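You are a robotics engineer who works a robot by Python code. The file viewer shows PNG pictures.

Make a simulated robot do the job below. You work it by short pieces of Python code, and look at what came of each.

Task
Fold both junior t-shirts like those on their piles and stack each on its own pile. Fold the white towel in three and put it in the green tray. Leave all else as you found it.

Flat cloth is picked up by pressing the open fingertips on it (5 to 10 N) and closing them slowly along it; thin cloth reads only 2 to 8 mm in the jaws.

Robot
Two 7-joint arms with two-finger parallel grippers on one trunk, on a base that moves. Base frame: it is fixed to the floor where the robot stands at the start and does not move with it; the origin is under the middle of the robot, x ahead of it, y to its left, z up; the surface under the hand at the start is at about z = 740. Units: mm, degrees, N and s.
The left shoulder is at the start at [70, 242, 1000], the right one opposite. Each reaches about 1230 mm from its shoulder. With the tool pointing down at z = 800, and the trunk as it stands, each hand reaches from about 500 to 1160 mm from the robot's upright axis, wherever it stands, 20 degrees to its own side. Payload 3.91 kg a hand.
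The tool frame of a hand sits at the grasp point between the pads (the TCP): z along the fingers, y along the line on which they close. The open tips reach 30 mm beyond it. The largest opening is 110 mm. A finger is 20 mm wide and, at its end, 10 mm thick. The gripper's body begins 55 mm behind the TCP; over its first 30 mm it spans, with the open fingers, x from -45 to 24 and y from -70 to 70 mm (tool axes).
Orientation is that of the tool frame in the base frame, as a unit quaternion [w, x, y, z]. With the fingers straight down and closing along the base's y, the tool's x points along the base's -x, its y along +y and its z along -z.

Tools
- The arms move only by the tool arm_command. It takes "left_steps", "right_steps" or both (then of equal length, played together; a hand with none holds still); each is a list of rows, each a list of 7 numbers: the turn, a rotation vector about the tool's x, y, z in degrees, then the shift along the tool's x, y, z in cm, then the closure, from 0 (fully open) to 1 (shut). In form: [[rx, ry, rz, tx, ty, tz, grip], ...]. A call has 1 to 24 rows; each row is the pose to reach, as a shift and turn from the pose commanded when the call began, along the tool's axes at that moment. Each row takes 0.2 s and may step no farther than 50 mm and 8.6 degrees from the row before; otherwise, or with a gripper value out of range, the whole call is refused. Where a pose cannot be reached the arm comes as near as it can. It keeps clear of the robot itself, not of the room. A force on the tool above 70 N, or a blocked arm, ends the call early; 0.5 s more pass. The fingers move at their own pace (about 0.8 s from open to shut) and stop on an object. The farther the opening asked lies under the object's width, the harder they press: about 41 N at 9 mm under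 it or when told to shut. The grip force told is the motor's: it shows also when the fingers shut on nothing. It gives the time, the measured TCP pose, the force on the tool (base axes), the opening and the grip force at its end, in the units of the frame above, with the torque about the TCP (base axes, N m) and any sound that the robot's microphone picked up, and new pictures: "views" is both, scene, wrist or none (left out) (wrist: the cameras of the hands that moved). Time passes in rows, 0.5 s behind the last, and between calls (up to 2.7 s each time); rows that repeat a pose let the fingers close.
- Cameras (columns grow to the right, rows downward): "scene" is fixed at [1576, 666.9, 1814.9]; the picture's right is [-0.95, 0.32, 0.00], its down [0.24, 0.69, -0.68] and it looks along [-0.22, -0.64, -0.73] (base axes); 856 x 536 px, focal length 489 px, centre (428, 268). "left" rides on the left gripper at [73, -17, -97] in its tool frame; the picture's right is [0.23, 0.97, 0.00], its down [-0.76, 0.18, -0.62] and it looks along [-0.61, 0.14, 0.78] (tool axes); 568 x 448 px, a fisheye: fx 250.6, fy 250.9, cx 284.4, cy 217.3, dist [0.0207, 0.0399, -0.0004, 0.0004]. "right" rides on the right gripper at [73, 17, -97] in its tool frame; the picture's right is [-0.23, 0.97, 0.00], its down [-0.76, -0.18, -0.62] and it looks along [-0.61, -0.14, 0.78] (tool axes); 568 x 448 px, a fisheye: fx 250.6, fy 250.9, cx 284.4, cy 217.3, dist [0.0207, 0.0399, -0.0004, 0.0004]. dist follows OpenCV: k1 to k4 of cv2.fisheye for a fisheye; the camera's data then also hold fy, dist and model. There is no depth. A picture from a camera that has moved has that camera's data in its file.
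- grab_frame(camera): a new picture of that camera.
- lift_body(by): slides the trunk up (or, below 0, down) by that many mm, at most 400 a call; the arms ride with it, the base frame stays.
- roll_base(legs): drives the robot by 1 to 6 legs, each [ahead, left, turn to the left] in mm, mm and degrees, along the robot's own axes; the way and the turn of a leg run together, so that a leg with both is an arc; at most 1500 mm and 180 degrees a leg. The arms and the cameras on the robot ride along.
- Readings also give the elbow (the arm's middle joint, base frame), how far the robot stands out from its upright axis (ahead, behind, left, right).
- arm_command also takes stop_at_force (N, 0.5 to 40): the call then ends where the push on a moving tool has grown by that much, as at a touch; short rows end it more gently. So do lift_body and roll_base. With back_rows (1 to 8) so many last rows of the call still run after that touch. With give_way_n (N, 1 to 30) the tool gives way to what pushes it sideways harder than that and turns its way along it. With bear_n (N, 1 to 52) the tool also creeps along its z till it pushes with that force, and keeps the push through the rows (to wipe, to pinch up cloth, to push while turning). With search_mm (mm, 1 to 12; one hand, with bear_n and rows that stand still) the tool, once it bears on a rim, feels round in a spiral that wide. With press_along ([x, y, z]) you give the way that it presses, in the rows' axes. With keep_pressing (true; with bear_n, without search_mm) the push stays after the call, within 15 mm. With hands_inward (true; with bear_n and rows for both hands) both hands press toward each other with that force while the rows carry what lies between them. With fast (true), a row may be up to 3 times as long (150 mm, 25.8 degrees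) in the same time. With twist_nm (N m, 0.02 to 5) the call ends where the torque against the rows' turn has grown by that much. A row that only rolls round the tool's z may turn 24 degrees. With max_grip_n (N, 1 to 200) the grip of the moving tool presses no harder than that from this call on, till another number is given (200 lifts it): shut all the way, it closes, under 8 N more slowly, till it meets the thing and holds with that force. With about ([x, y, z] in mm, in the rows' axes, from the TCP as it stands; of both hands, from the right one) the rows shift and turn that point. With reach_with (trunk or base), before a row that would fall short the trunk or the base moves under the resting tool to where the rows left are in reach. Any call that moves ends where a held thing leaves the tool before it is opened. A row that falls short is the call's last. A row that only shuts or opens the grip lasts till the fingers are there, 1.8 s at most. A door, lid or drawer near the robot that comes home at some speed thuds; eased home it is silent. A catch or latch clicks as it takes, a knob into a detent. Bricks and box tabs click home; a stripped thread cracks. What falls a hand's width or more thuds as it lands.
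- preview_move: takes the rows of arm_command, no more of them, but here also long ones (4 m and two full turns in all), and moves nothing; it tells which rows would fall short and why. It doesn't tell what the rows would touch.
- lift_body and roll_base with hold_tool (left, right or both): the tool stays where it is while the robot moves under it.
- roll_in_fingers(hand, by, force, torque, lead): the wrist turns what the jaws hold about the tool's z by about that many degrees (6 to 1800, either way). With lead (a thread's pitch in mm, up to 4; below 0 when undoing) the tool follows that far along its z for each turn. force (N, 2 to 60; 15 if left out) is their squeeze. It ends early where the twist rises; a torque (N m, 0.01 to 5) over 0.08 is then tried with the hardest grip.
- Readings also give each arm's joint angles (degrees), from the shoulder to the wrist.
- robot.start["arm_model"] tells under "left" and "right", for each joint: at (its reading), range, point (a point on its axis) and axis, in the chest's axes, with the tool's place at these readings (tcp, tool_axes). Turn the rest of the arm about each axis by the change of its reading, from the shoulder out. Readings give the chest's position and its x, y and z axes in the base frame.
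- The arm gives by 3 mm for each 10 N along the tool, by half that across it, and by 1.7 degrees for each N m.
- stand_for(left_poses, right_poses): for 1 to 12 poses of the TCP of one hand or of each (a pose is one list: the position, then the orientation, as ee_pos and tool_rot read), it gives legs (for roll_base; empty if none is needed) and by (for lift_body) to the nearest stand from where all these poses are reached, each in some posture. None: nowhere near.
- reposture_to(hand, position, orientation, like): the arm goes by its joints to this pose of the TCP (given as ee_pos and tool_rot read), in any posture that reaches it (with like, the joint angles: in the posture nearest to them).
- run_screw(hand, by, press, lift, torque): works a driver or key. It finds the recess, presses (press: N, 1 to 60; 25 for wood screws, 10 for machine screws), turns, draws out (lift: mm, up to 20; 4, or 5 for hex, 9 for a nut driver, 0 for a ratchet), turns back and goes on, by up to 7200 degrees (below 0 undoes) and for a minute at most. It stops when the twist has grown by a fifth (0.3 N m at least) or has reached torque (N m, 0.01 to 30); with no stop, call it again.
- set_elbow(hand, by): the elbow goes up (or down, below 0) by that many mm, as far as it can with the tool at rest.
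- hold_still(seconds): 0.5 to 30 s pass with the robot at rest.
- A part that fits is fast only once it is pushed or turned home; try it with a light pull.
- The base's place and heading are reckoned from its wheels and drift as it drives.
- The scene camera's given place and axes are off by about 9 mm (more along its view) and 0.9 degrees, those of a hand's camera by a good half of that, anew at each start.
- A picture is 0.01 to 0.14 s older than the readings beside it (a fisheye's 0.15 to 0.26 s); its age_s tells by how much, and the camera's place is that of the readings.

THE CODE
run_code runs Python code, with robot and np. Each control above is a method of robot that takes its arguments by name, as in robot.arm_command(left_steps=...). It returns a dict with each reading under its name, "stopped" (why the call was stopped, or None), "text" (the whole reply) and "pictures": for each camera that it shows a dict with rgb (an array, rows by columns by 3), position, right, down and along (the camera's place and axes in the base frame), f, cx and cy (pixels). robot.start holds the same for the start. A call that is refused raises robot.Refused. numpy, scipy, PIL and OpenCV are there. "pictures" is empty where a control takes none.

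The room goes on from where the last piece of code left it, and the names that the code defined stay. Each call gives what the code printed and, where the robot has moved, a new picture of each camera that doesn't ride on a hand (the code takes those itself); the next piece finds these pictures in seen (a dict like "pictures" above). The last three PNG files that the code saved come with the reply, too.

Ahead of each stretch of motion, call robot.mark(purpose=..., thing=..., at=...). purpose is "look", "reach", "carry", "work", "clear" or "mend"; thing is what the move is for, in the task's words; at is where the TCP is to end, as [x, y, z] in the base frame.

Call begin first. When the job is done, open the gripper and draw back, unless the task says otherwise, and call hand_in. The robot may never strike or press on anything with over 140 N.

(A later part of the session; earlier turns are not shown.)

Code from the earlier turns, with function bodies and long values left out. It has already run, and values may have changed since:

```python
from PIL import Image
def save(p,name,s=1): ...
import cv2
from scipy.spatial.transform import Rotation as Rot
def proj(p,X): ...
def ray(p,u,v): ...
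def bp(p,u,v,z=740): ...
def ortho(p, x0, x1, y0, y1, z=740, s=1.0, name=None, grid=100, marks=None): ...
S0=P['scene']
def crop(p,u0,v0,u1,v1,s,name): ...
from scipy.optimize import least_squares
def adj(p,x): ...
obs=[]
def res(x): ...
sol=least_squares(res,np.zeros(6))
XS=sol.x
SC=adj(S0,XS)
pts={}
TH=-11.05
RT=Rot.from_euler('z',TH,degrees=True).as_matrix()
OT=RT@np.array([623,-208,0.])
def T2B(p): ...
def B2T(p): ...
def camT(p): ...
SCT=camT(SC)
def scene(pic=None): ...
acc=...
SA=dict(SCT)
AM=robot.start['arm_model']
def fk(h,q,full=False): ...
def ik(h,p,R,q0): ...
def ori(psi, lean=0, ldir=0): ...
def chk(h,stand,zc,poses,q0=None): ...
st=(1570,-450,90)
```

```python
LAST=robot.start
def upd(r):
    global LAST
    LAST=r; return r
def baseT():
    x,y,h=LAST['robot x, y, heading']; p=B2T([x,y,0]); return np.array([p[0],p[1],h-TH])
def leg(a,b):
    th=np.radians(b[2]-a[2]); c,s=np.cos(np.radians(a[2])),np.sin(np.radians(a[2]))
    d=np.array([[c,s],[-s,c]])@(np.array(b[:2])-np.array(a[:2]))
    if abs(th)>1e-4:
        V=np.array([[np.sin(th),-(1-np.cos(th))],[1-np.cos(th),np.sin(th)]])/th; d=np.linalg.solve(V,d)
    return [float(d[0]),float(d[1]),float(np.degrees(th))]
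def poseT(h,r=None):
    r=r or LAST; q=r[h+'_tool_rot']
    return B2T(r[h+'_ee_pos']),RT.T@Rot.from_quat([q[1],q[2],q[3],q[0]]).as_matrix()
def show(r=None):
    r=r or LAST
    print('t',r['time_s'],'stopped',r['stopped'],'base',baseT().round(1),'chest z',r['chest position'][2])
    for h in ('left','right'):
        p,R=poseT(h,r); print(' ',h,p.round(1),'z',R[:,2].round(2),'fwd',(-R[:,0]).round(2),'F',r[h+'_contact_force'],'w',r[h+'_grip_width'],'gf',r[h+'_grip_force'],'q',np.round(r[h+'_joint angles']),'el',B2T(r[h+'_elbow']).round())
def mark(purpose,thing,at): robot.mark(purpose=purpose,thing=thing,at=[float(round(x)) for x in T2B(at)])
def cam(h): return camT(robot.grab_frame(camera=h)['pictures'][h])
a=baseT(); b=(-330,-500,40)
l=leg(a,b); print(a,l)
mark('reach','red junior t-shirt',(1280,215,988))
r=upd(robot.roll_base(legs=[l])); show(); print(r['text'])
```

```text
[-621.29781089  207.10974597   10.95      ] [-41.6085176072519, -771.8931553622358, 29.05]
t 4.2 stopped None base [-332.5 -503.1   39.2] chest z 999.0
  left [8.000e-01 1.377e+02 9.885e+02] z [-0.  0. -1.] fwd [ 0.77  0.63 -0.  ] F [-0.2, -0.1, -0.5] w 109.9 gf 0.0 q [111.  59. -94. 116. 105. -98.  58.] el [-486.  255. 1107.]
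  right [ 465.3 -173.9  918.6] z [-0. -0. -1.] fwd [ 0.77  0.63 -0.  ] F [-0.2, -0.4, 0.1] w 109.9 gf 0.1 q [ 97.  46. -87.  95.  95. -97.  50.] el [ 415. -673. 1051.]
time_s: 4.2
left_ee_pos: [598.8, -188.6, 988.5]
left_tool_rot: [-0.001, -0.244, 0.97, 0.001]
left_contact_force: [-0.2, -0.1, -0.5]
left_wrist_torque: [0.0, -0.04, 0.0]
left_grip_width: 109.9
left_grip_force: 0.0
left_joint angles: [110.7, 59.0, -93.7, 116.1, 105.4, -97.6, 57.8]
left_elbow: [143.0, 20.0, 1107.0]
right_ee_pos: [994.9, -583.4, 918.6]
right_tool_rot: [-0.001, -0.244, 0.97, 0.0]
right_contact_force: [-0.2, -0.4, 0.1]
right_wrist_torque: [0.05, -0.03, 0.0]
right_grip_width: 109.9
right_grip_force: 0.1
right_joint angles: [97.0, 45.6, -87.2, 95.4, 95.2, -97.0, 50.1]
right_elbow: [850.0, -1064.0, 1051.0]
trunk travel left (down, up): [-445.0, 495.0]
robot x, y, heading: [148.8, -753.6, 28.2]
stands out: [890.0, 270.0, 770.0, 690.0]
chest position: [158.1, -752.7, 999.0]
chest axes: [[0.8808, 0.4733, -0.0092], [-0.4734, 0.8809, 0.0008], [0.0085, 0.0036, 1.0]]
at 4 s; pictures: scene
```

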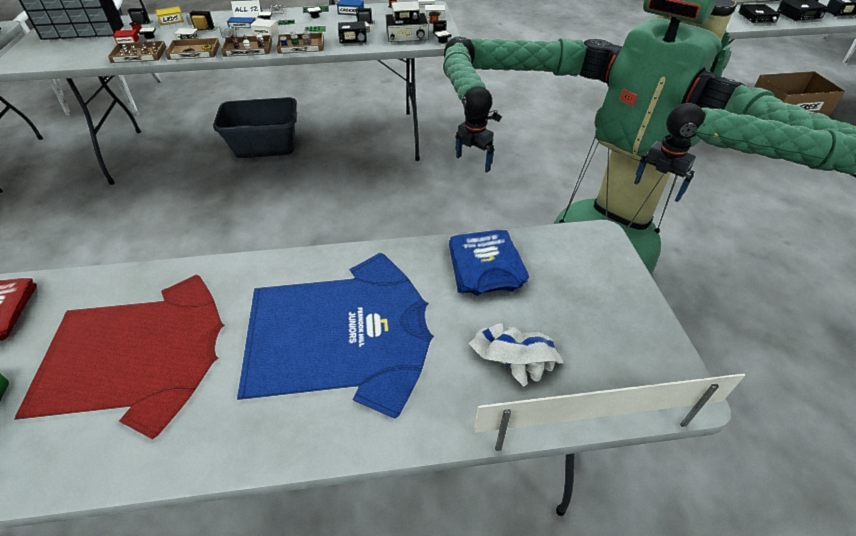

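```python
L=cam('left'); R_=cam('right'); save(L,'left.png',2); save(R_,'right.png',2)
print(proj(R_,[2200,200,740]),proj(L,[2200,200,740]))
```

```text
[218.58291112 405.88209418] [ 43.96253284 348.70568291]
at 4 s; pictures: left.png, right.png
```

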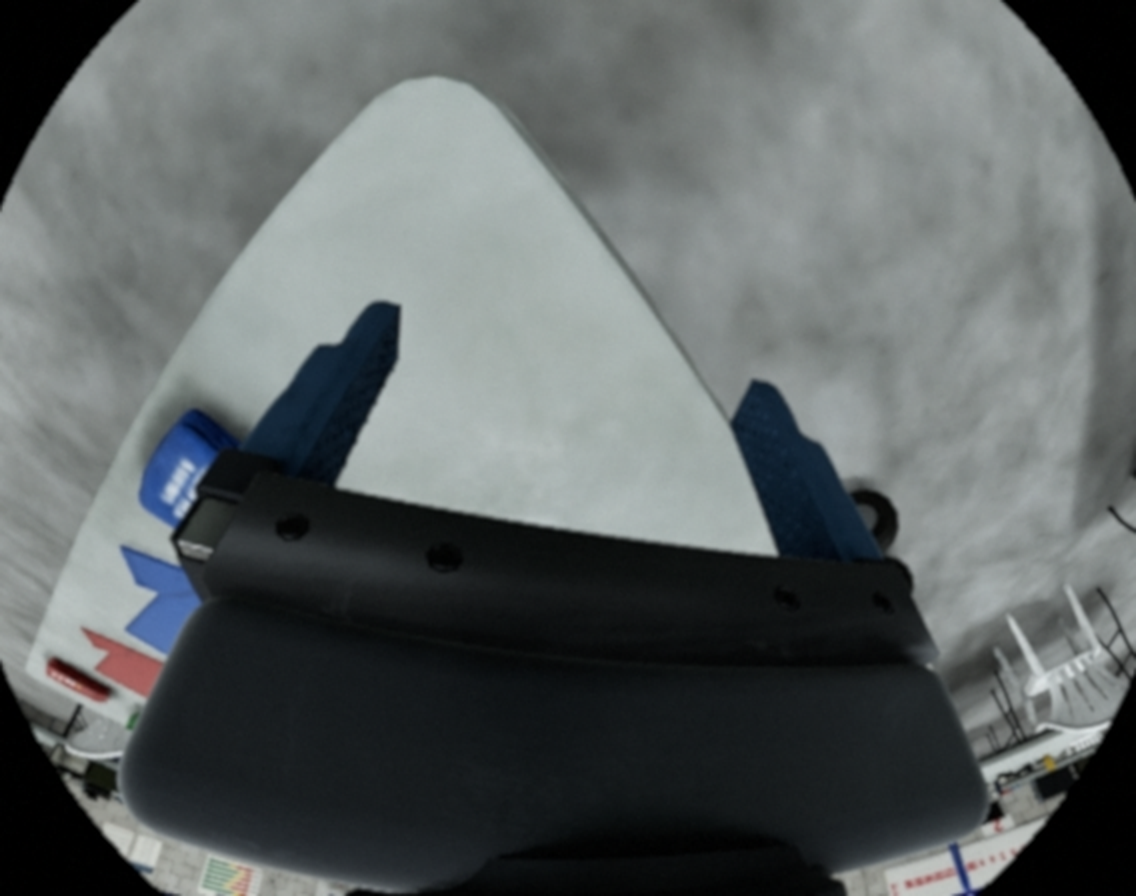

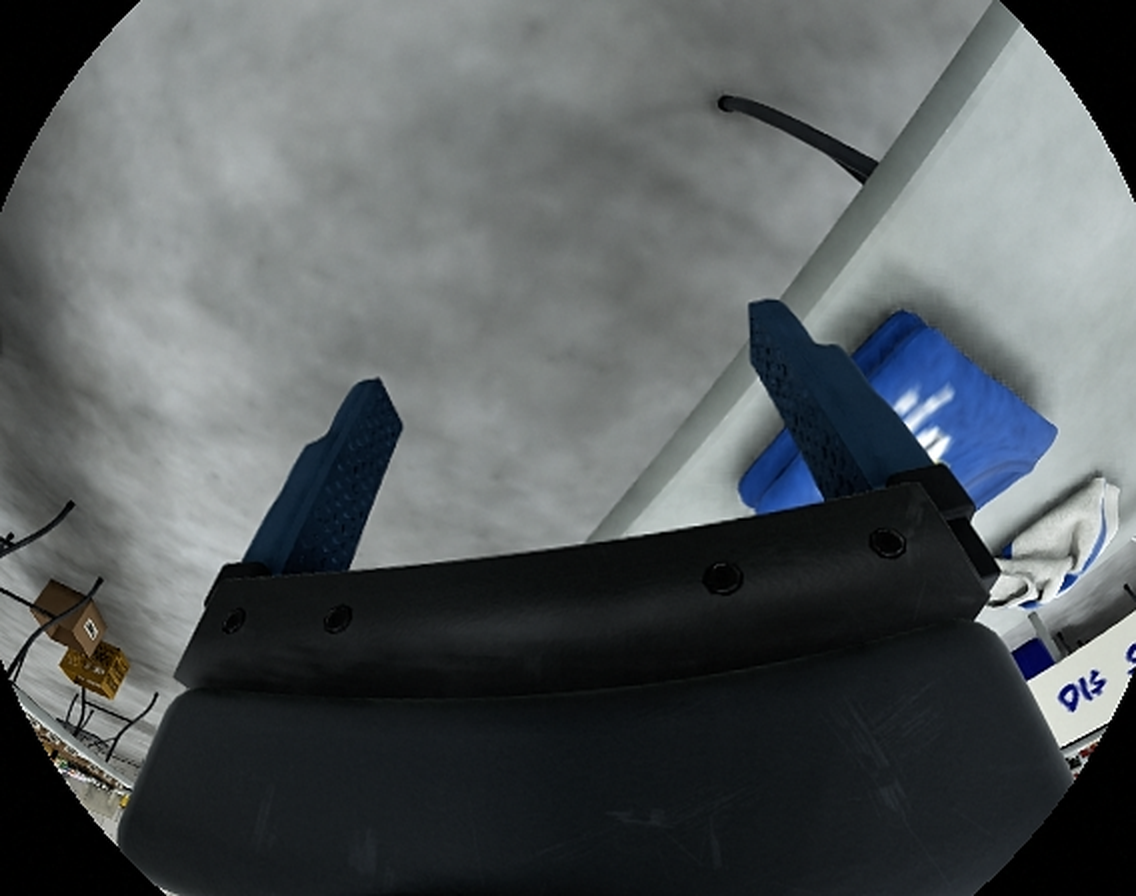

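```python
a=baseT(); m=(350,-530,90); b=(1570,-450,90)
mark('reach','red junior t-shirt',(1280,215,988))
r=upd(robot.roll_base(legs=[leg(a,m),leg(m,b)])); show()
L=cam('left'); R_=cam('right'); save(L,'left.png',2); save(R_,'right.png',2)
L1,R1,r1=L,R_,r
```

```text
t 14.0 stopped None base [1542.5 -427.5   90. ] chest z 998.9
  left [1255.1  240.3  987.9] z [ 0. -0. -1.] fwd [ 0.  1. -0.] F [0.2, 0.0, 0.2] w 109.9 gf 0.0 q [111.  59. -94. 116. 105. -98.  58.] el [ 857.  -62. 1107.]
  right [1790.6  401.6  918.9] z [ 0. -0. -1.] fwd [ 0.  1. -0.] F [-0.4, 0.1, -0.1] w 109.9 gf 0.1 q [ 97.  46. -87.  95.  95. -97.  50.] el [2147.   46. 1051.]
at 14 s; pictures: scene, left.png, right.png
```

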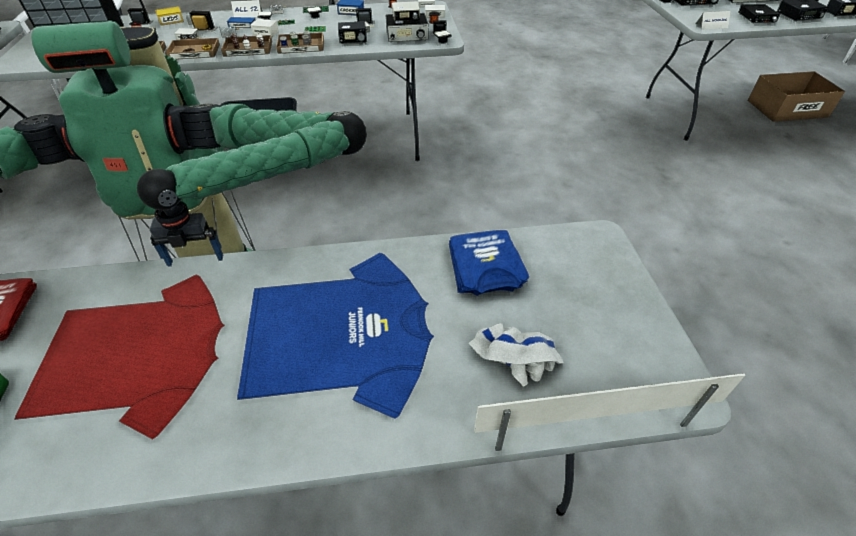

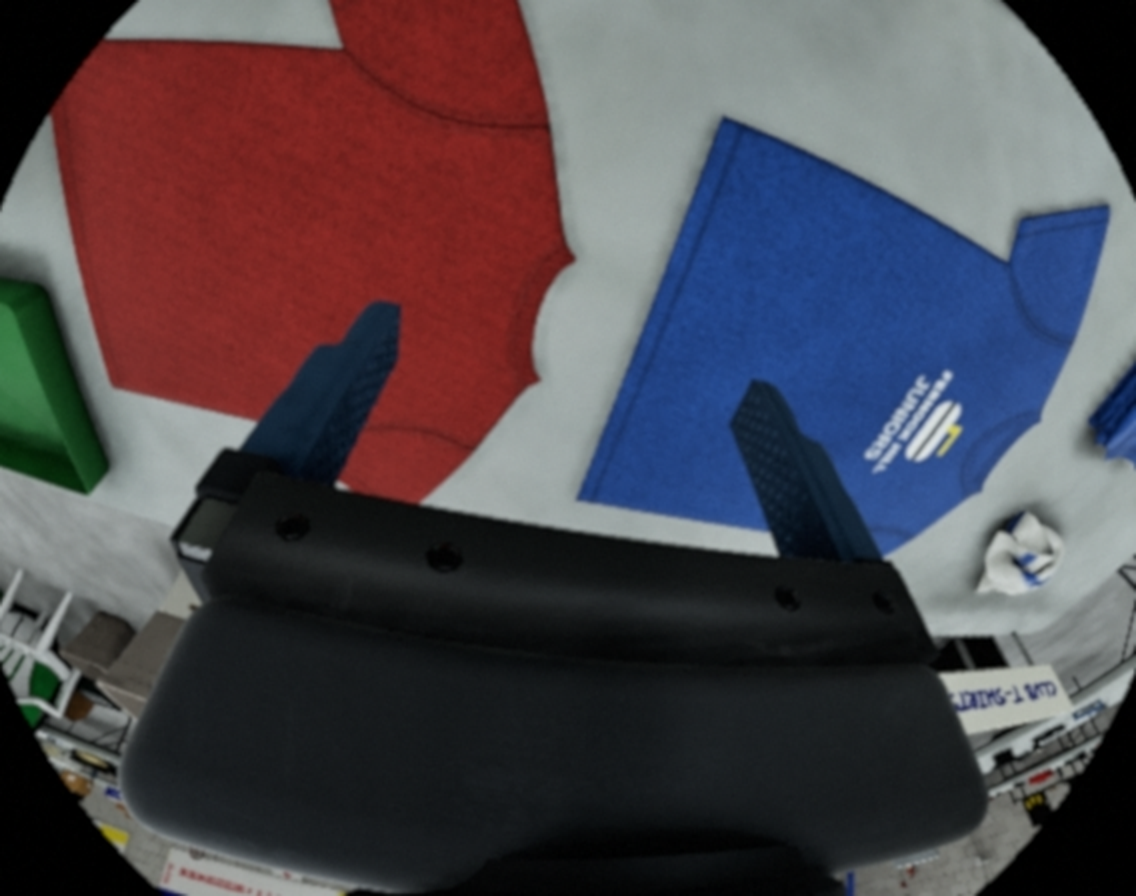

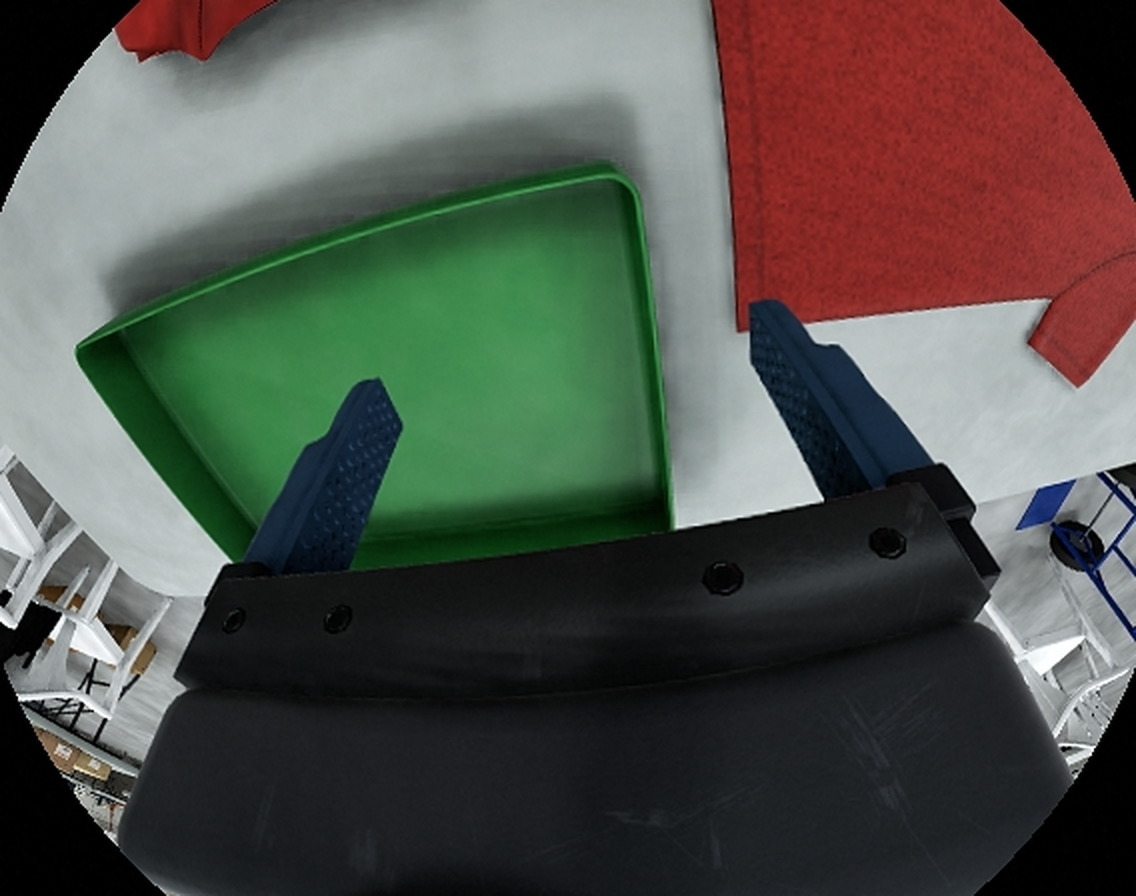

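```python
S1=scene()
im=cv2.resize(S1['rgb'],None,fx=6,fy=6,interpolation=cv2.INTER_CUBIC)
p,R=poseT('left')
for s in (-1,1):
    uv=proj(S1,p+R@[0,s*60,30]); print(uv)
    cv2.drawMarker(im,tuple(((uv+0.5)*6-0.5).astype(int)),(255,0,0),cv2.MARKER_CROSS,10,1)
Image.fromarray(im[1200:1750,800:1500]).save('c1.png')
outs=[]
for h,C in (('left',L1),('right',R1)):
    p,R=poseT(h); im=cv2.resize(C['rgb'],None,fx=4,fy=4,interpolation=cv2.INTER_CUBIC)
    im=np.clip(im.astype(float)*1.5,0,255).astype(np.uint8)
    for s in (-1,1):
        for x in (-10,10):
          for z in (30,0):
            uv=proj(C,p+R@[x,s*55,z]); cv2.drawMarker(im,tuple(((uv+0.5)*4-0.5).astype(int)),(255,0,0),cv2.MARKER_CROSS,10,1)
    outs.append(im[520:1150,450:1900])
Image.fromarray(np.vstack(outs)).save('c2.png')
ortho(L1,650,1900,0,750,s=1,name='o.png',grid=50,marks=[(1238,290),(1238,396),(1423,179),(1686,508),(1174,161),(1175,523),(881,161),(896,120),(800,60)])
```

```text
[169.06726574 258.91521178]
[219.18491293 254.5974878 ]
at 14 s; pictures: c1.png, c2.png, o.png
```

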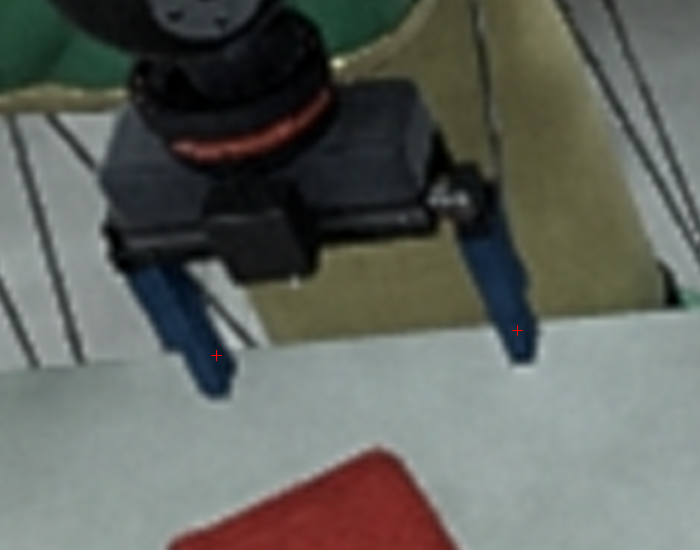

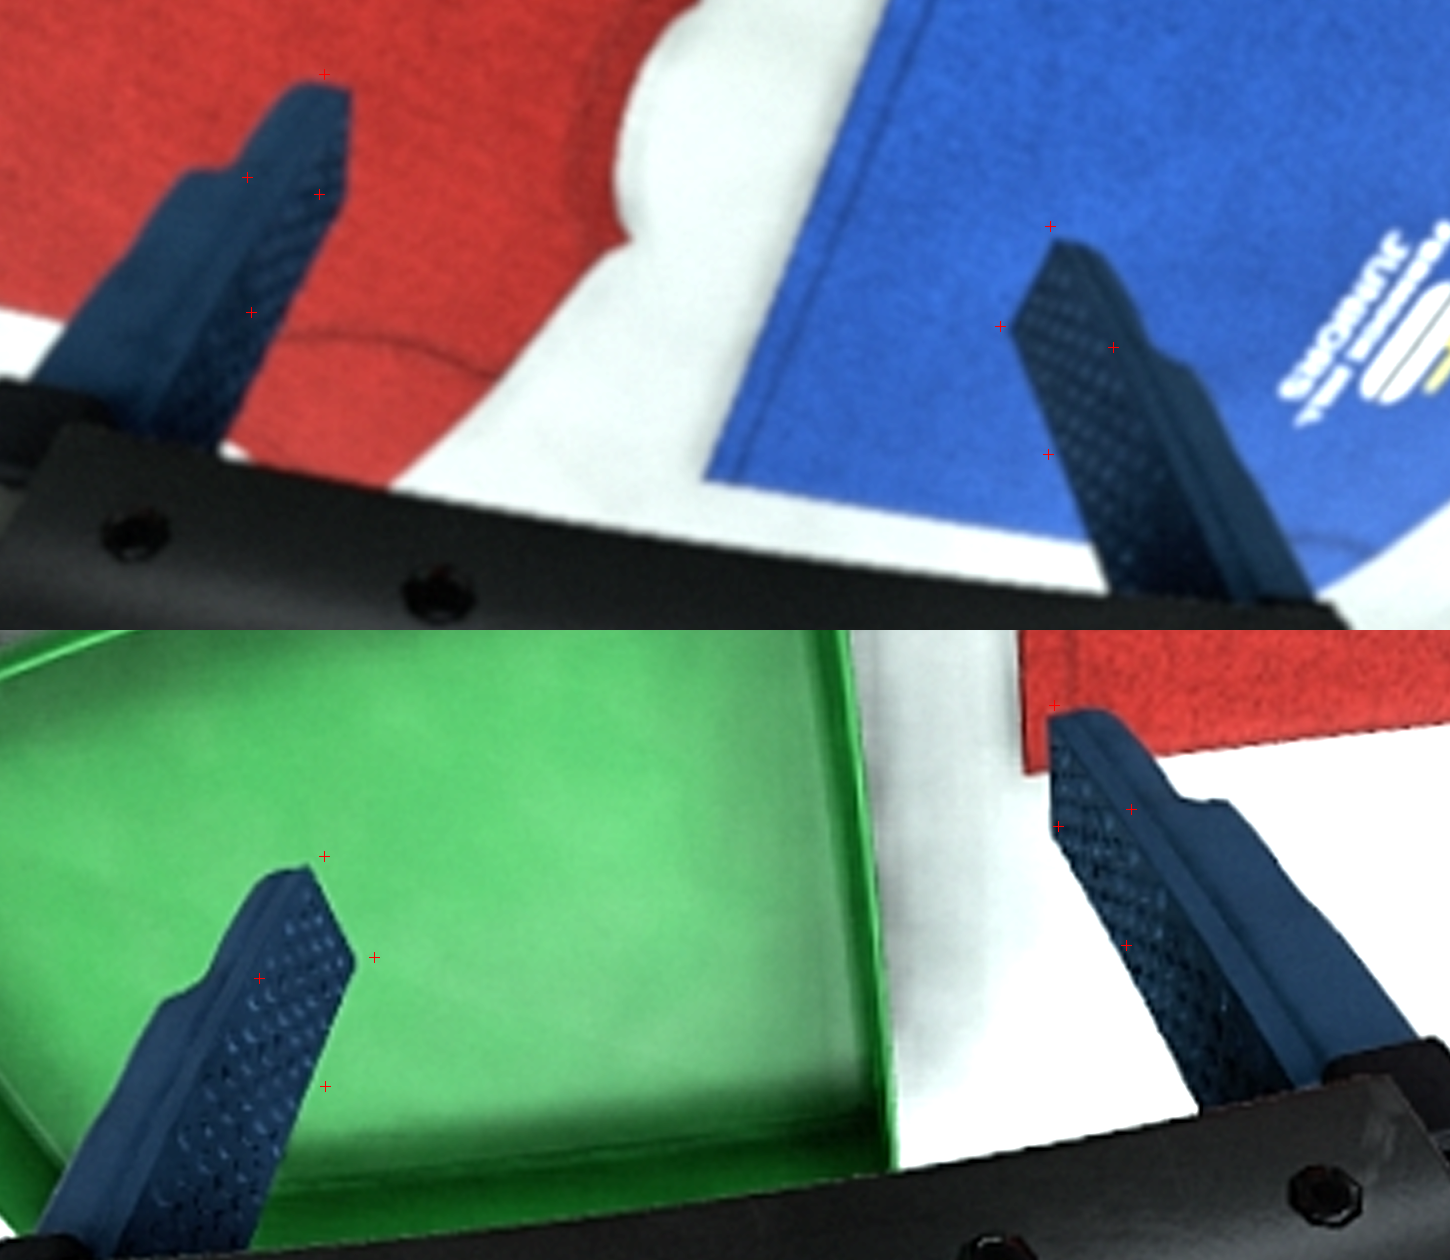

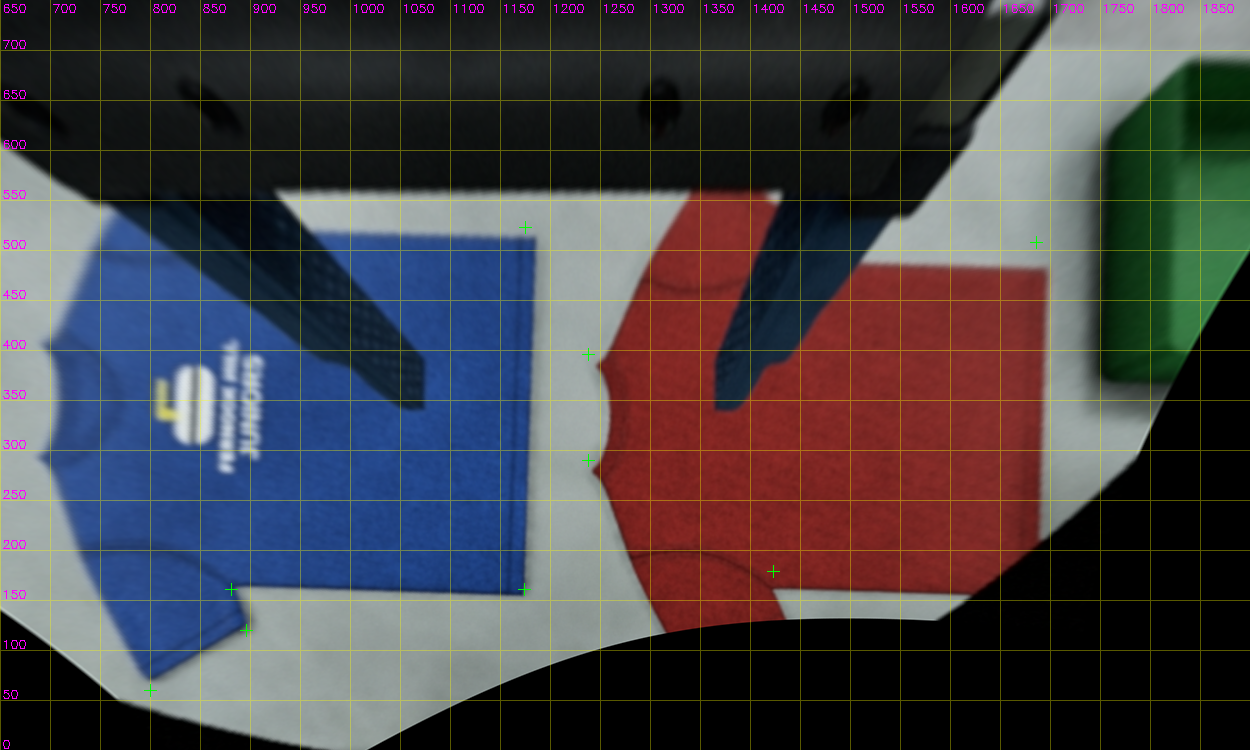

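```python
RT0,OT0=RT.copy(),OT.copy()
def px2(u,v,s=2): return np.array([(u+.5)/s-.5,(v+.5)/s-.5])
PT=dict(rnn=(1238,290),rnf=(1238,396),ran=(1423,179),rhf=(1686,508),rhn=(1686,179),raf=(1425,509),rcf=(1442,543),rtf=(1353,601),
        bhn=(1174,161),bhf=(1175,523),ban=(881,161),bcn=(896,120),btn=(800,60),bnn=(675,283),bnf=(675,399))
names=list(PT)
SOBS={k:proj(SCT,[*PT[k],740]) for k in PT}
LO=dict(ran=(343,49),rnn=(577,259),rnf=(541,379),rhf=(113,386),bhn=(724,116),bhf=(578,499),ban=(1009,263),bcn=(1020,218),btn=(1109,205),bnn=(1043,421),bnf=(982,491))
RO=dict(rhf=(738,332),raf=(1051,298),rcf=(1028,343),rtf=(1080,388))
TIP={'left':[((10,-55,30),(351,90)),((-10,-55,30),(346,208)),((10,55,30),(1056,238)),((-10,55,30),(1010,328))],
     'right':[((10,-55,30),(308,865-630)),((-10,-55,30),(356,963-630)),((10,55,30),(1049,717-630)),((-10,55,30),(1051,833-630))]}
MOUNT={}
for h,C in (('left',L1),('right',R1)):
    p,R=poseT(h,r1); m={k:v for k,v in C.items() if k!='rgb'}
    m['position']=R.T@(C['position']-p)
    for k in ('right','down','along'): m[k]=R.T@C[k]
    MOUNT[h]=m
def place(m,p,R):
    q=dict(m); q['position']=p+R@m['position']
    for k in ('right','down','along'): q[k]=R@m[k]
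    return q
def drift(p,R,d,c):
    Rz=Rot.from_euler('z',d[2],degrees=True).as_matrix(); return Rz@(p-c)+c+[d[0],d[1],0],Rz@R
c1=np.array([1542,-427,0.]); PL1=poseT('left',r1); PR1=poseT('right',r1)
def res(x):
    sc=camT(adj(S0,x[:6])); d=x[6:9]; ml=adj(MOUNT['left'],x[9:15]); mr=adj(MOUNT['right'],x[15:21]); zt=x[21]
    X={k:np.array([*x[22+2*i:24+2*i],zt]) for i,k in enumerate(names)}
    r=[x[:3]/7,x[3:6]/.7,x[9:12]/3,x[12:15]/.4,x[15:18]/3,x[18:21]/.4,[(zt-742)/4]]
    r+=[(proj(sc,B2T(Xb))-uv)/0.8 for Xb,uv in obs]
    pl,Rl=drift(*PL1,d,c1); pr,Rr=drift(*PR1,d,c1)
    for s,uv in ((-1,(217+800,394+1200)),(1,(522+800,360+1200))):
        r.append((proj(sc,pl+Rl@[0,s*60,30])-px2(*uv,6))/0.7)
    r+=[(proj(sc,X[k])-SOBS[k])/0.5 for k in names]
    r+=[(proj(place(ml,pl,Rl),X[k])-px2(*LO[k]))/0.8 for k in LO]
    r+=[(proj(place(mr,pr,Rr),X[k])-px2(*RO[k]))/0.8 for k in RO]
    for h,m in (('left',ml),('right',mr)):
        r+=[(proj(m,np.array(t,float))-px2(uv[0]+450,uv[1]+520,4))/1.0 for t,uv in TIP[h]]
    return np.concatenate(r)
x0=np.concatenate([XS,np.zeros(15),[741]]+[PT[k] for k in names])
sol=least_squares(res,x0); x=sol.x
print(x[:6].round(2),x[6:9].round(2),x[9:15].round(2),x[15:21].round(2),x[21]); print(sol.fun.round(1))
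for i,k in enumerate(names): print(k,x[22+2*i:24+2*i].round(1),PT[k])
```

```text
[-2.71 -3.26 12.17 -0.55  0.2   0.26] [16.8  17.91  1.59] [ 3.5  -4.42 -3.14 -0.25 -0.16 -0.16] [-1.27  0.75  1.46 -0.17  0.56 -0.58] 741.5214727085024
[-0.4 -0.5  1.7 -0.8  0.3  0.4  1.2 -1.5 -1.  -0.6 -0.4 -0.4 -0.4  0.3
  0.5 -0.4  1.4 -1.4 -0.1  0.1 -0.2 -0.8 -0.5  1.   0.5 -0.4 -0.3  0.2
 -1.7 -0.3 -1.5 -0.1 -0.2 -0.5 -0.2  0.1 -0.3  0.5  0.4  0.  -0.  -1.2
  0.1  0.3  1.   0.5 -0.3  0.2  0.6  0.7 -0.2 -0.  -0.2 -0.3  1.   0.
  0.8  0.  -0.1 -0.2  0.1 -0.1  0.2 -0.   0.1  0.5  0.2 -0.9  0.8  0.
 -0.3 -1.   0.1 -0.   0.1  0.8 -0.3  0.4 -0.4 -0.1  0.   0.6  0.4 -0.2
 -0.4  1.8  0.1 -0.4 -1.1 -1.   0.2  0.7 -0.3  0.3 -0.8 -0.3 -0.4 -1.1
  1.1  0.1 -0.6  0.6  0.5 -0.5 -0.4 -0.1  1.1]
rnn [1240.4  286.3] (1238, 290)
rnf [1241.3  392.3] (1238, 396)
ran [1425.9  174.1] (1423, 179)
rhf [1691.6  503.4] (1686, 508)
rhn [1690.8  173.2] (1686, 179)
raf [1430.5  504.9] (1425, 509)
rcf [1445.8  540.3] (1442, 543)
rtf [1356.5  597.2] (1353, 601)
bhn [1175.2  159.3] (1174, 161)
bhf [1176.9  519.8] (1175, 523)
ban [881.8 159.4] (881, 161)
bcn [897.2 120.8] (896, 120)
btn [800.6  61.5] (800, 60)
bnn [675.8 282.5] (675, 283)
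bnf [676.3 398.5] (675, 399)
at 14 s; pictures: none, as the robot has not moved
```

```python
from scipy.interpolate import PchipInterpolator
from scipy.spatial.transform import Slerp
XB=x.copy()
RT,OT=RT0.copy(),OT0.copy()
SCT=camT(adj(S0,XB[:6])); MNT={'left':adj(MOUNT['left'],XB[9:15]),'right':adj(MOUNT['right'],XB[15:21])}
ZT=741.0
def apply_drift(d,c):
    global RT,OT,TH
    Rz=Rot.from_euler('z',d[2],degrees=True).as_matrix(); c=np.array([c[0],c[1],0.])
    # new: pT = Rz(RT^T(pB-OT)-c)+c+d
    RTn=RT@Rz.T; OTn=OT+RT@c-RTn@(c+[d[0],d[1],0])
    RT,OT=RTn,OTn; TH=np.degrees(np.arctan2(RT[1,0],RT[0,0]))
apply_drift(XB[6:9],c1)
def cam(h):
    r=robot.grab_frame(camera=h); q=place(MNT[h],*poseT(h)); q['rgb']=r['pictures'][h]['rgb']; return q
def tip(h):
    p,R=poseT(h); return p+30*R[:,2]
GR={'left':110.,'right':110.}
def W(p,R,w): return (np.array(p,float),R,float(w))   # fingertip place, orientation, opening in mm
def plan(ways,step=40,rstep=7.5,nmin=1):
    hs=list(ways); K=len(ways[hs[0]])
    full={h:[W(tip(h),poseT(h)[1],GR[h])]+list(ways[h]) for h in hs}
    seg=[]
    for k in range(K):
        n=0.3
        for h in hs:
            a,b=full[h][k],full[h][k+1]
            n=max(n,np.linalg.norm((b[0]-30*b[1][:,2])-(a[0]-30*a[1][:,2]))/step,np.degrees(Rot.from_matrix(a[1].T@b[1]).magnitude())/rstep)
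        seg.append(n)
    t=np.concatenate([[0],np.cumsum(seg)]); N=max(nmin,int(np.ceil(t[-1])))
    while True:
        ts=np.linspace(0,t[-1],N+1); out={}; ok=True
        for h in hs:
            Pp=PchipInterpolator(t,np.array([w[0] for w in full[h]]))(ts)
            Rr=Slerp(t,Rot.from_matrix([w[1] for w in full[h]]))(np.clip(ts,0,t[-1])).as_matrix()
            g=np.interp(ts,t,[w[2] for w in full[h]])
            tc=Pp-30*Rr[:,:,2]
            if np.linalg.norm(np.diff(tc,axis=0),axis=1).max()>48: ok=False
            out[h]=[W(Pp[i],Rr[i],g[i]) for i in range(1,N+1)]
        if ok: return out
        N+=1
def rows(h,ws):
    p0,R0=poseT(h); o=[]
    for p,R,w in ws:
        o.append([float(v) for v in (*np.degrees(Rot.from_matrix(R0.T@R).as_rotvec()),*(R0.T@(p-30*R[:,2]-p0)/10),np.clip(1-w/110,0,1))])
    return o
def play(pl,**kw):
    N=len(next(iter(pl.values()))); nc=int(np.ceil(N/24)); sz=int(np.ceil(N/nc))
    for i in range(0,N,sz):
        r=upd(robot.arm_command(**{h+'_steps':rows(h,pl[h][i:i+sz]) for h in pl},**kw))
        for h in pl: GR[h]=pl[h][i:i+sz][-1][2]
        if r['stopped']: print('STOPPED',r['stopped']); break
    return r
def prev(pl):
    N=len(next(iter(pl.values()))); k=int(np.ceil(N/24)); idx=list(range(N-1,-1,-k))[::-1]
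    r=robot.preview_move(**{h+'_steps':rows(h,[pl[h][i] for i in idx]) for h in pl}); print(N,'rows;',r['text'][:700])
def go(left=None,right=None,step=40,rstep=7.5,nmin=1,dry=False,**kw):
    ways={h:w for h,w in (('left',left),('right',right)) if w is not None}
    pl=plan(ways,step,rstep,nmin)
    if dry: return prev(pl)
    return play(pl,**kw)
show()
mark('reach','red junior t-shirt',(1680,195,775))
r=go(left=[W((1320,185,915),ori(55),70)],right=[W((1785,165,900),ori(112),70)]); show()
R2=cam('right'); L2=cam('left'); save(R2,'right.png',2)
ortho(R2,1700,2100,-20,400,z=778,s=2.2,name='o.png',grid=50)
ortho(scene(),1700,2100,-20,400,z=778,s=2.2,name='o2.png',grid=50)
```

```text
t 14.0 stopped None base [1559.3 -409.6   91.6] chest z 998.9
  left [1253.6  250.   987.9] z [ 0. -0. -1.] fwd [-0.03  1.   -0.  ] F [0.2, 0.0, 0.2] w 109.9 gf 0.0 q [111.  59. -94. 116. 105. -98.  58.] el [ 864.  -63. 1107.]
  right [1784.4  426.1  918.9] z [ 0. -0. -1.] fwd [-0.03  1.   -0.  ] F [-0.4, 0.1, -0.1] w 109.9 gf 0.1 q [ 97.  46. -87.  95.  95. -97.  50.] el [2151.   80. 1051.]
t 16.6 stopped None base [1559.1 -409.7   91.6] chest z 998.2
  left [1321.5  183.7  947. ] z [-0.  0. -1.] fwd [ 0.57  0.82 -0.  ] F [0.1, -0.1, -0.3] w 69.6 gf 0.1 q [107.  57. -92. 126. 104. -94.  33.] el [ 874.  -44. 1094.]
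  right [1785.8  163.5  931.8] z [-0.  0. -1.] fwd [-0.37  0.93  0.  ] F [-0.2, 0.0, -0.2] w 70.0 gf 0.1 q [ 98.  61. -83. 131. 102. -98.  51.] el [2246.  -25. 1048.]
at 17 s; pictures: scene, right.png, o.png, o2.png
```

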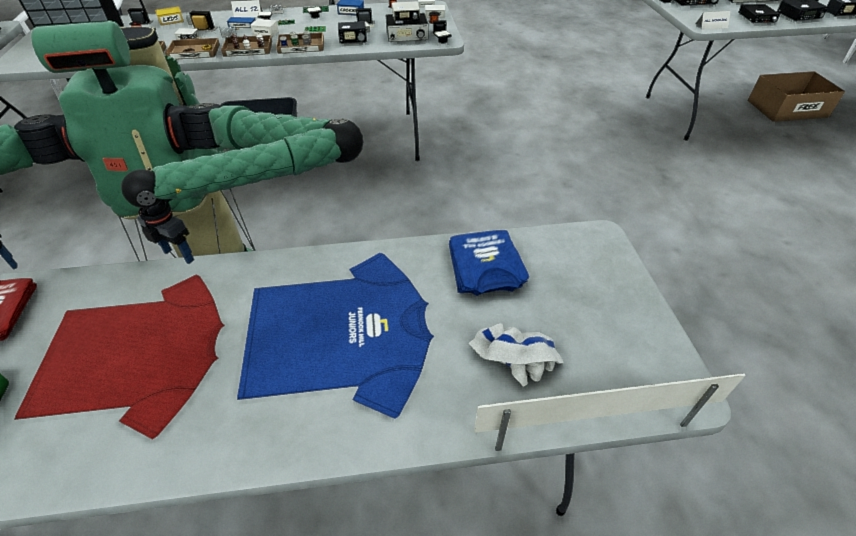

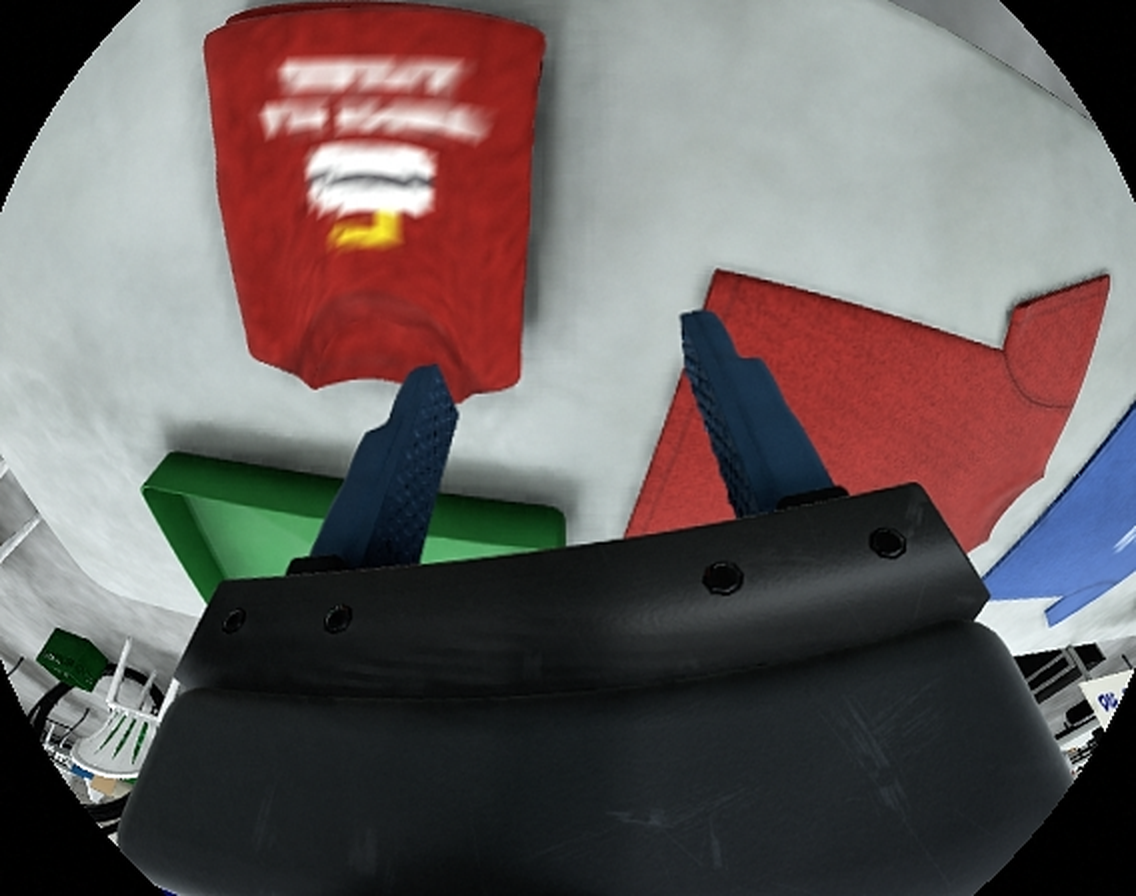

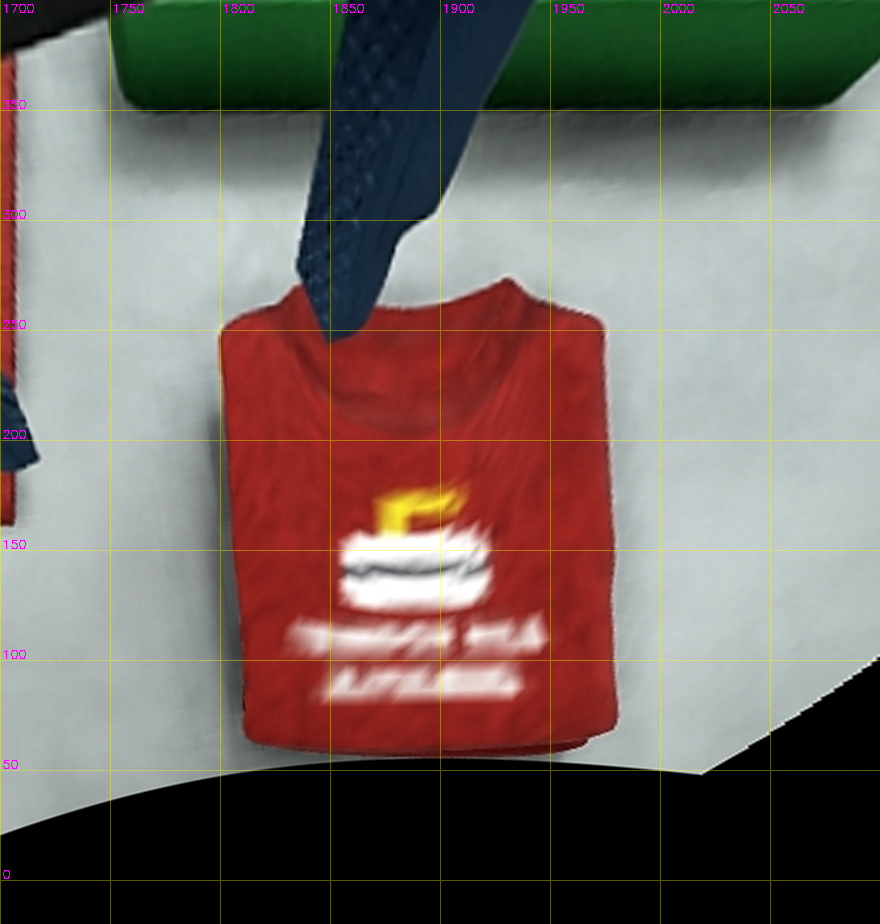

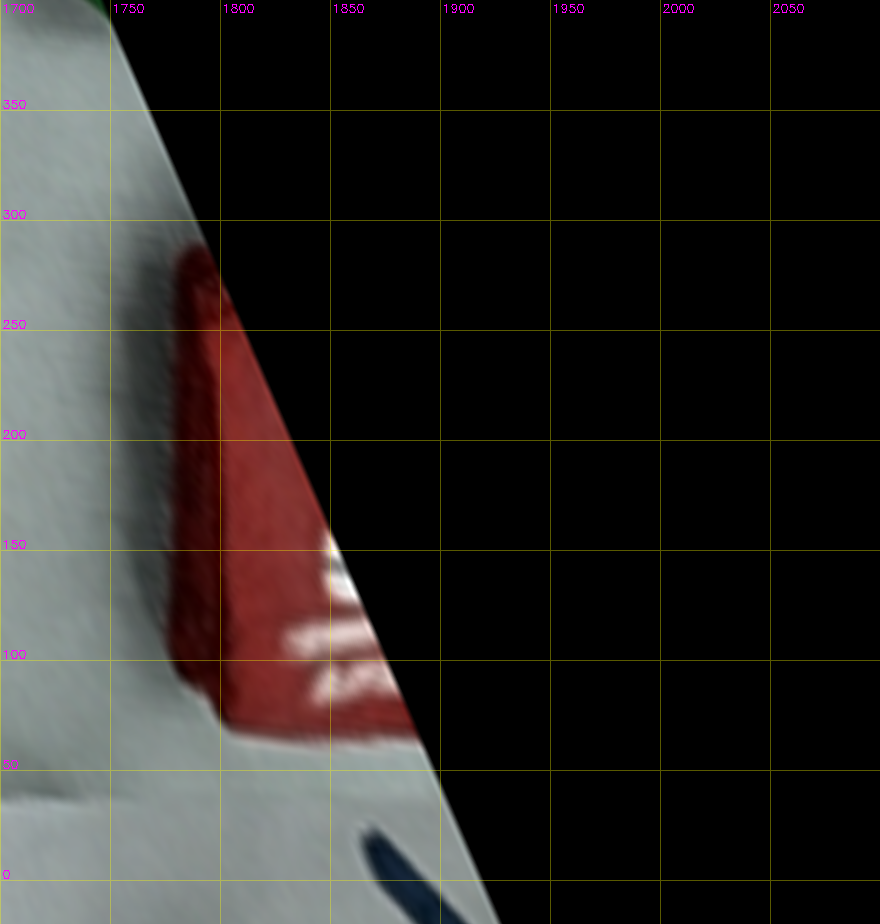

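```python
def multi(items,name,horiz=True):
    ims=[]
    for it in items:
        ortho(*it[0],**it[1],name='_t.png'); ims.append(np.array(Image.open('_t.png')))
    import os; os.remove('_t.png')
    Image.fromarray(np.hstack(ims) if horiz else np.vstack(ims)).save(name)
def views(cs,x0,x1,y0,y1,z=742,s=1.5,name='o.png',grid=50,marks=None,horiz=True):
    multi([((c,x0,x1,y0,y1),dict(z=z,s=s,grid=grid,marks=marks)) for c in cs],name,horiz)
S2=scene()
views([S2,L2,R2],1220,1720,50,330,s=1.8,horiz=False)
```

```text
at 17 s; pictures: o.png
```

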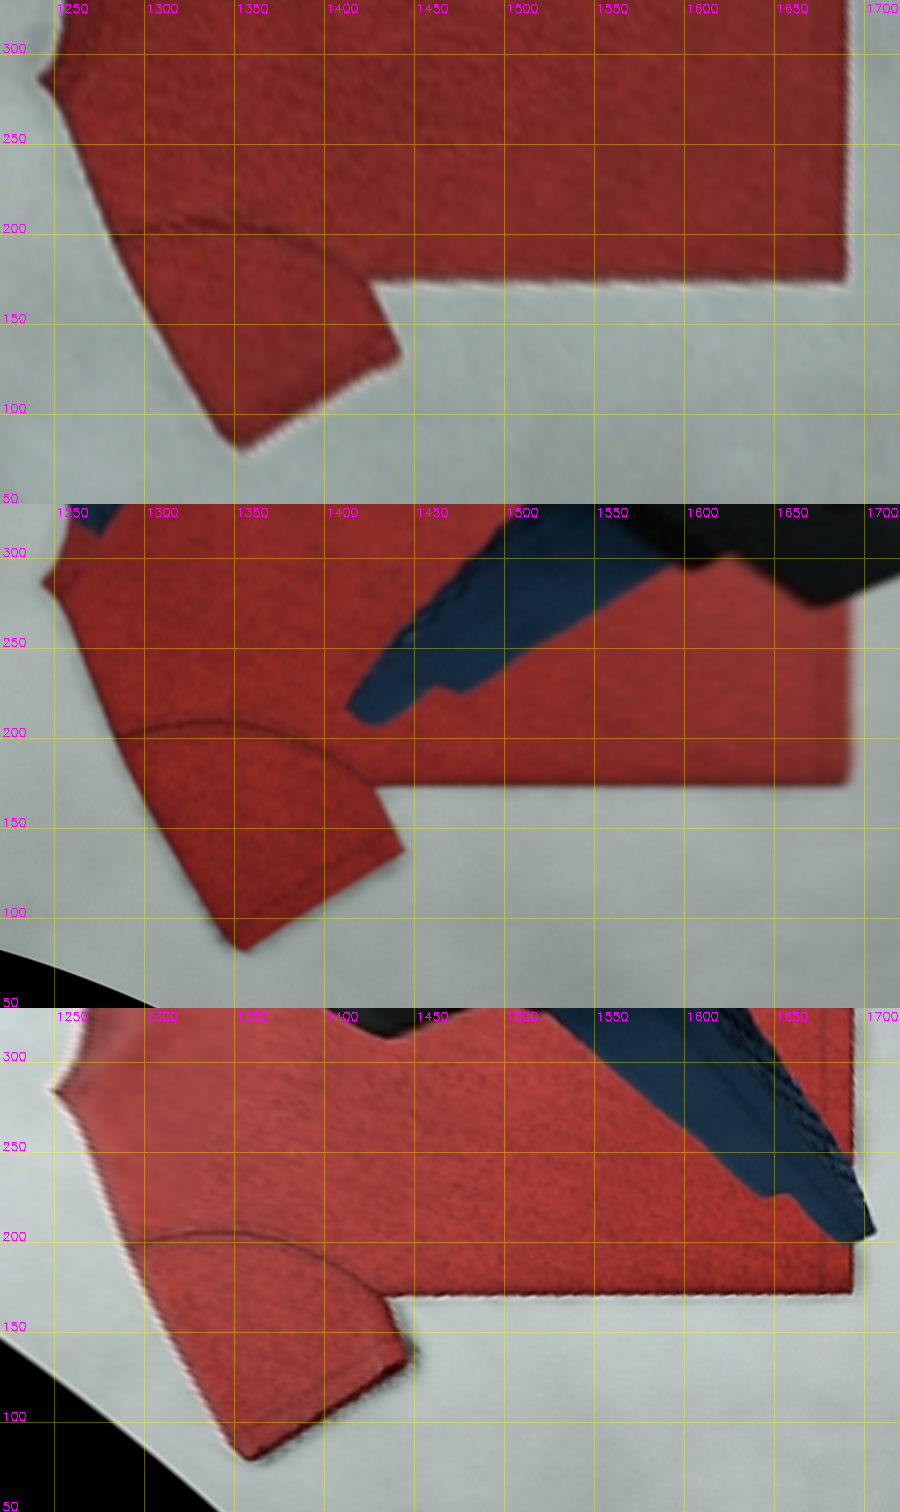

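```python
mark('reach','red junior t-shirt',(1674,196,772))
r=go(left=[W((1374,124,800),ori(3),36),W((1378,120,750),ori(0),36)],right=[W((1682,193,805),ori(175),36),W((1674,196,750),ori(180),36)]); show()
def press(hs,n=5,f=7,**kw):
    return upd(robot.arm_command(**{h+'_steps':[[0,0,0,0,0,0,1-GR[h]/110]]*n for h in hs},bear_n=f,**kw))
r=press(['left','right']); show(); print(r['text'][-600:]); print(tip('left'),tip('right'))
def both(name='h.png',s=1.5):
    L,R_=cam('left'),cam('right')
    im=np.hstack([L['rgb'],R_['rgb']]); Image.fromarray(im).resize((int(im.shape[1]*s),int(im.shape[0]*s)),Image.LANCZOS).save(name); return L,R_
L,R_=both()
```

```text
t 20.0 stopped None base [1559.1 -409.7   91.6] chest z 998.8
  left [1377.3  120.   779.8] z [-0. -0. -1.] fwd [ 1.  0. -0.] F [-0.2, 0.4, -0.2] w 35.0 gf 0.1 q [ 93.  54. -97. 136.  88. -86.  -9.] el [ 893.   -5. 1015.]
  right [1674.7  196.1  779.4] z [-0.  0. -1.] fwd [-1. -0.  0.] F [0.1, -0.1, 0.2] w 35.3 gf 0.0 q [ 86.  47. -89. 127.  86. -90.  -9.] el [2163.   72.  974.]
t 21.5 stopped None base [1559.1 -409.7   91.6] chest z 999.0
  left [1377.6  120.5  772.3] z [-0. -0. -1.] fwd [ 1.  0. -0.] F [1.6, 0.0, 8.8] w 35.0 gf 0.0 q [ 92.  54. -97. 136.  87. -85.  -9.] el [ 894.   -4. 1010.]
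  right [1674.3  196.1  772. ] z [-0.    0.01 -1.  ] fwd [-1. -0.  0.] F [0.7, -0.7, 8.9] w 35.3 gf 0.0 q [ 86.  47. -89. 127.  86. -90.  -9.] el [2162.   73.  970.]
0.33, -0.05, 3.36]
right_wrist_torque: [0.13, -0.04, -0.01]
right_grip_width: 35.3
right_grip_force: 0.0
right_joint angles: [85.5, 47.3, -89.0, 126.7, 85.5, -89.7, -9.1]
right_elbow: [2697.0, -700.0, 970.0]
left joints allow a turn about the tool's z of: [160.0, -180.0]
right joints allow a turn about the tool's z of: [180.0, -160.0]
trunk travel left (down, up): [-445.0, 495.0]
robot x, y, heading: [2003.3, -1038.8, 79.0]
stands out: [660.0, 270.0, 740.0, 690.0]
chest position: [2006.2, -1029.0, 999.0]
chest axes: [[0.1925, 0.9813, -0.0074], [-0.9813, 0.1925, -0.0002], [0.0012, 0.0073, 1.0]]
[1377.55880749  120.41721752  742.30012001] [1674.17405351  196.27918034  742.00059991]
at 21 s; pictures: scene, h.png
```

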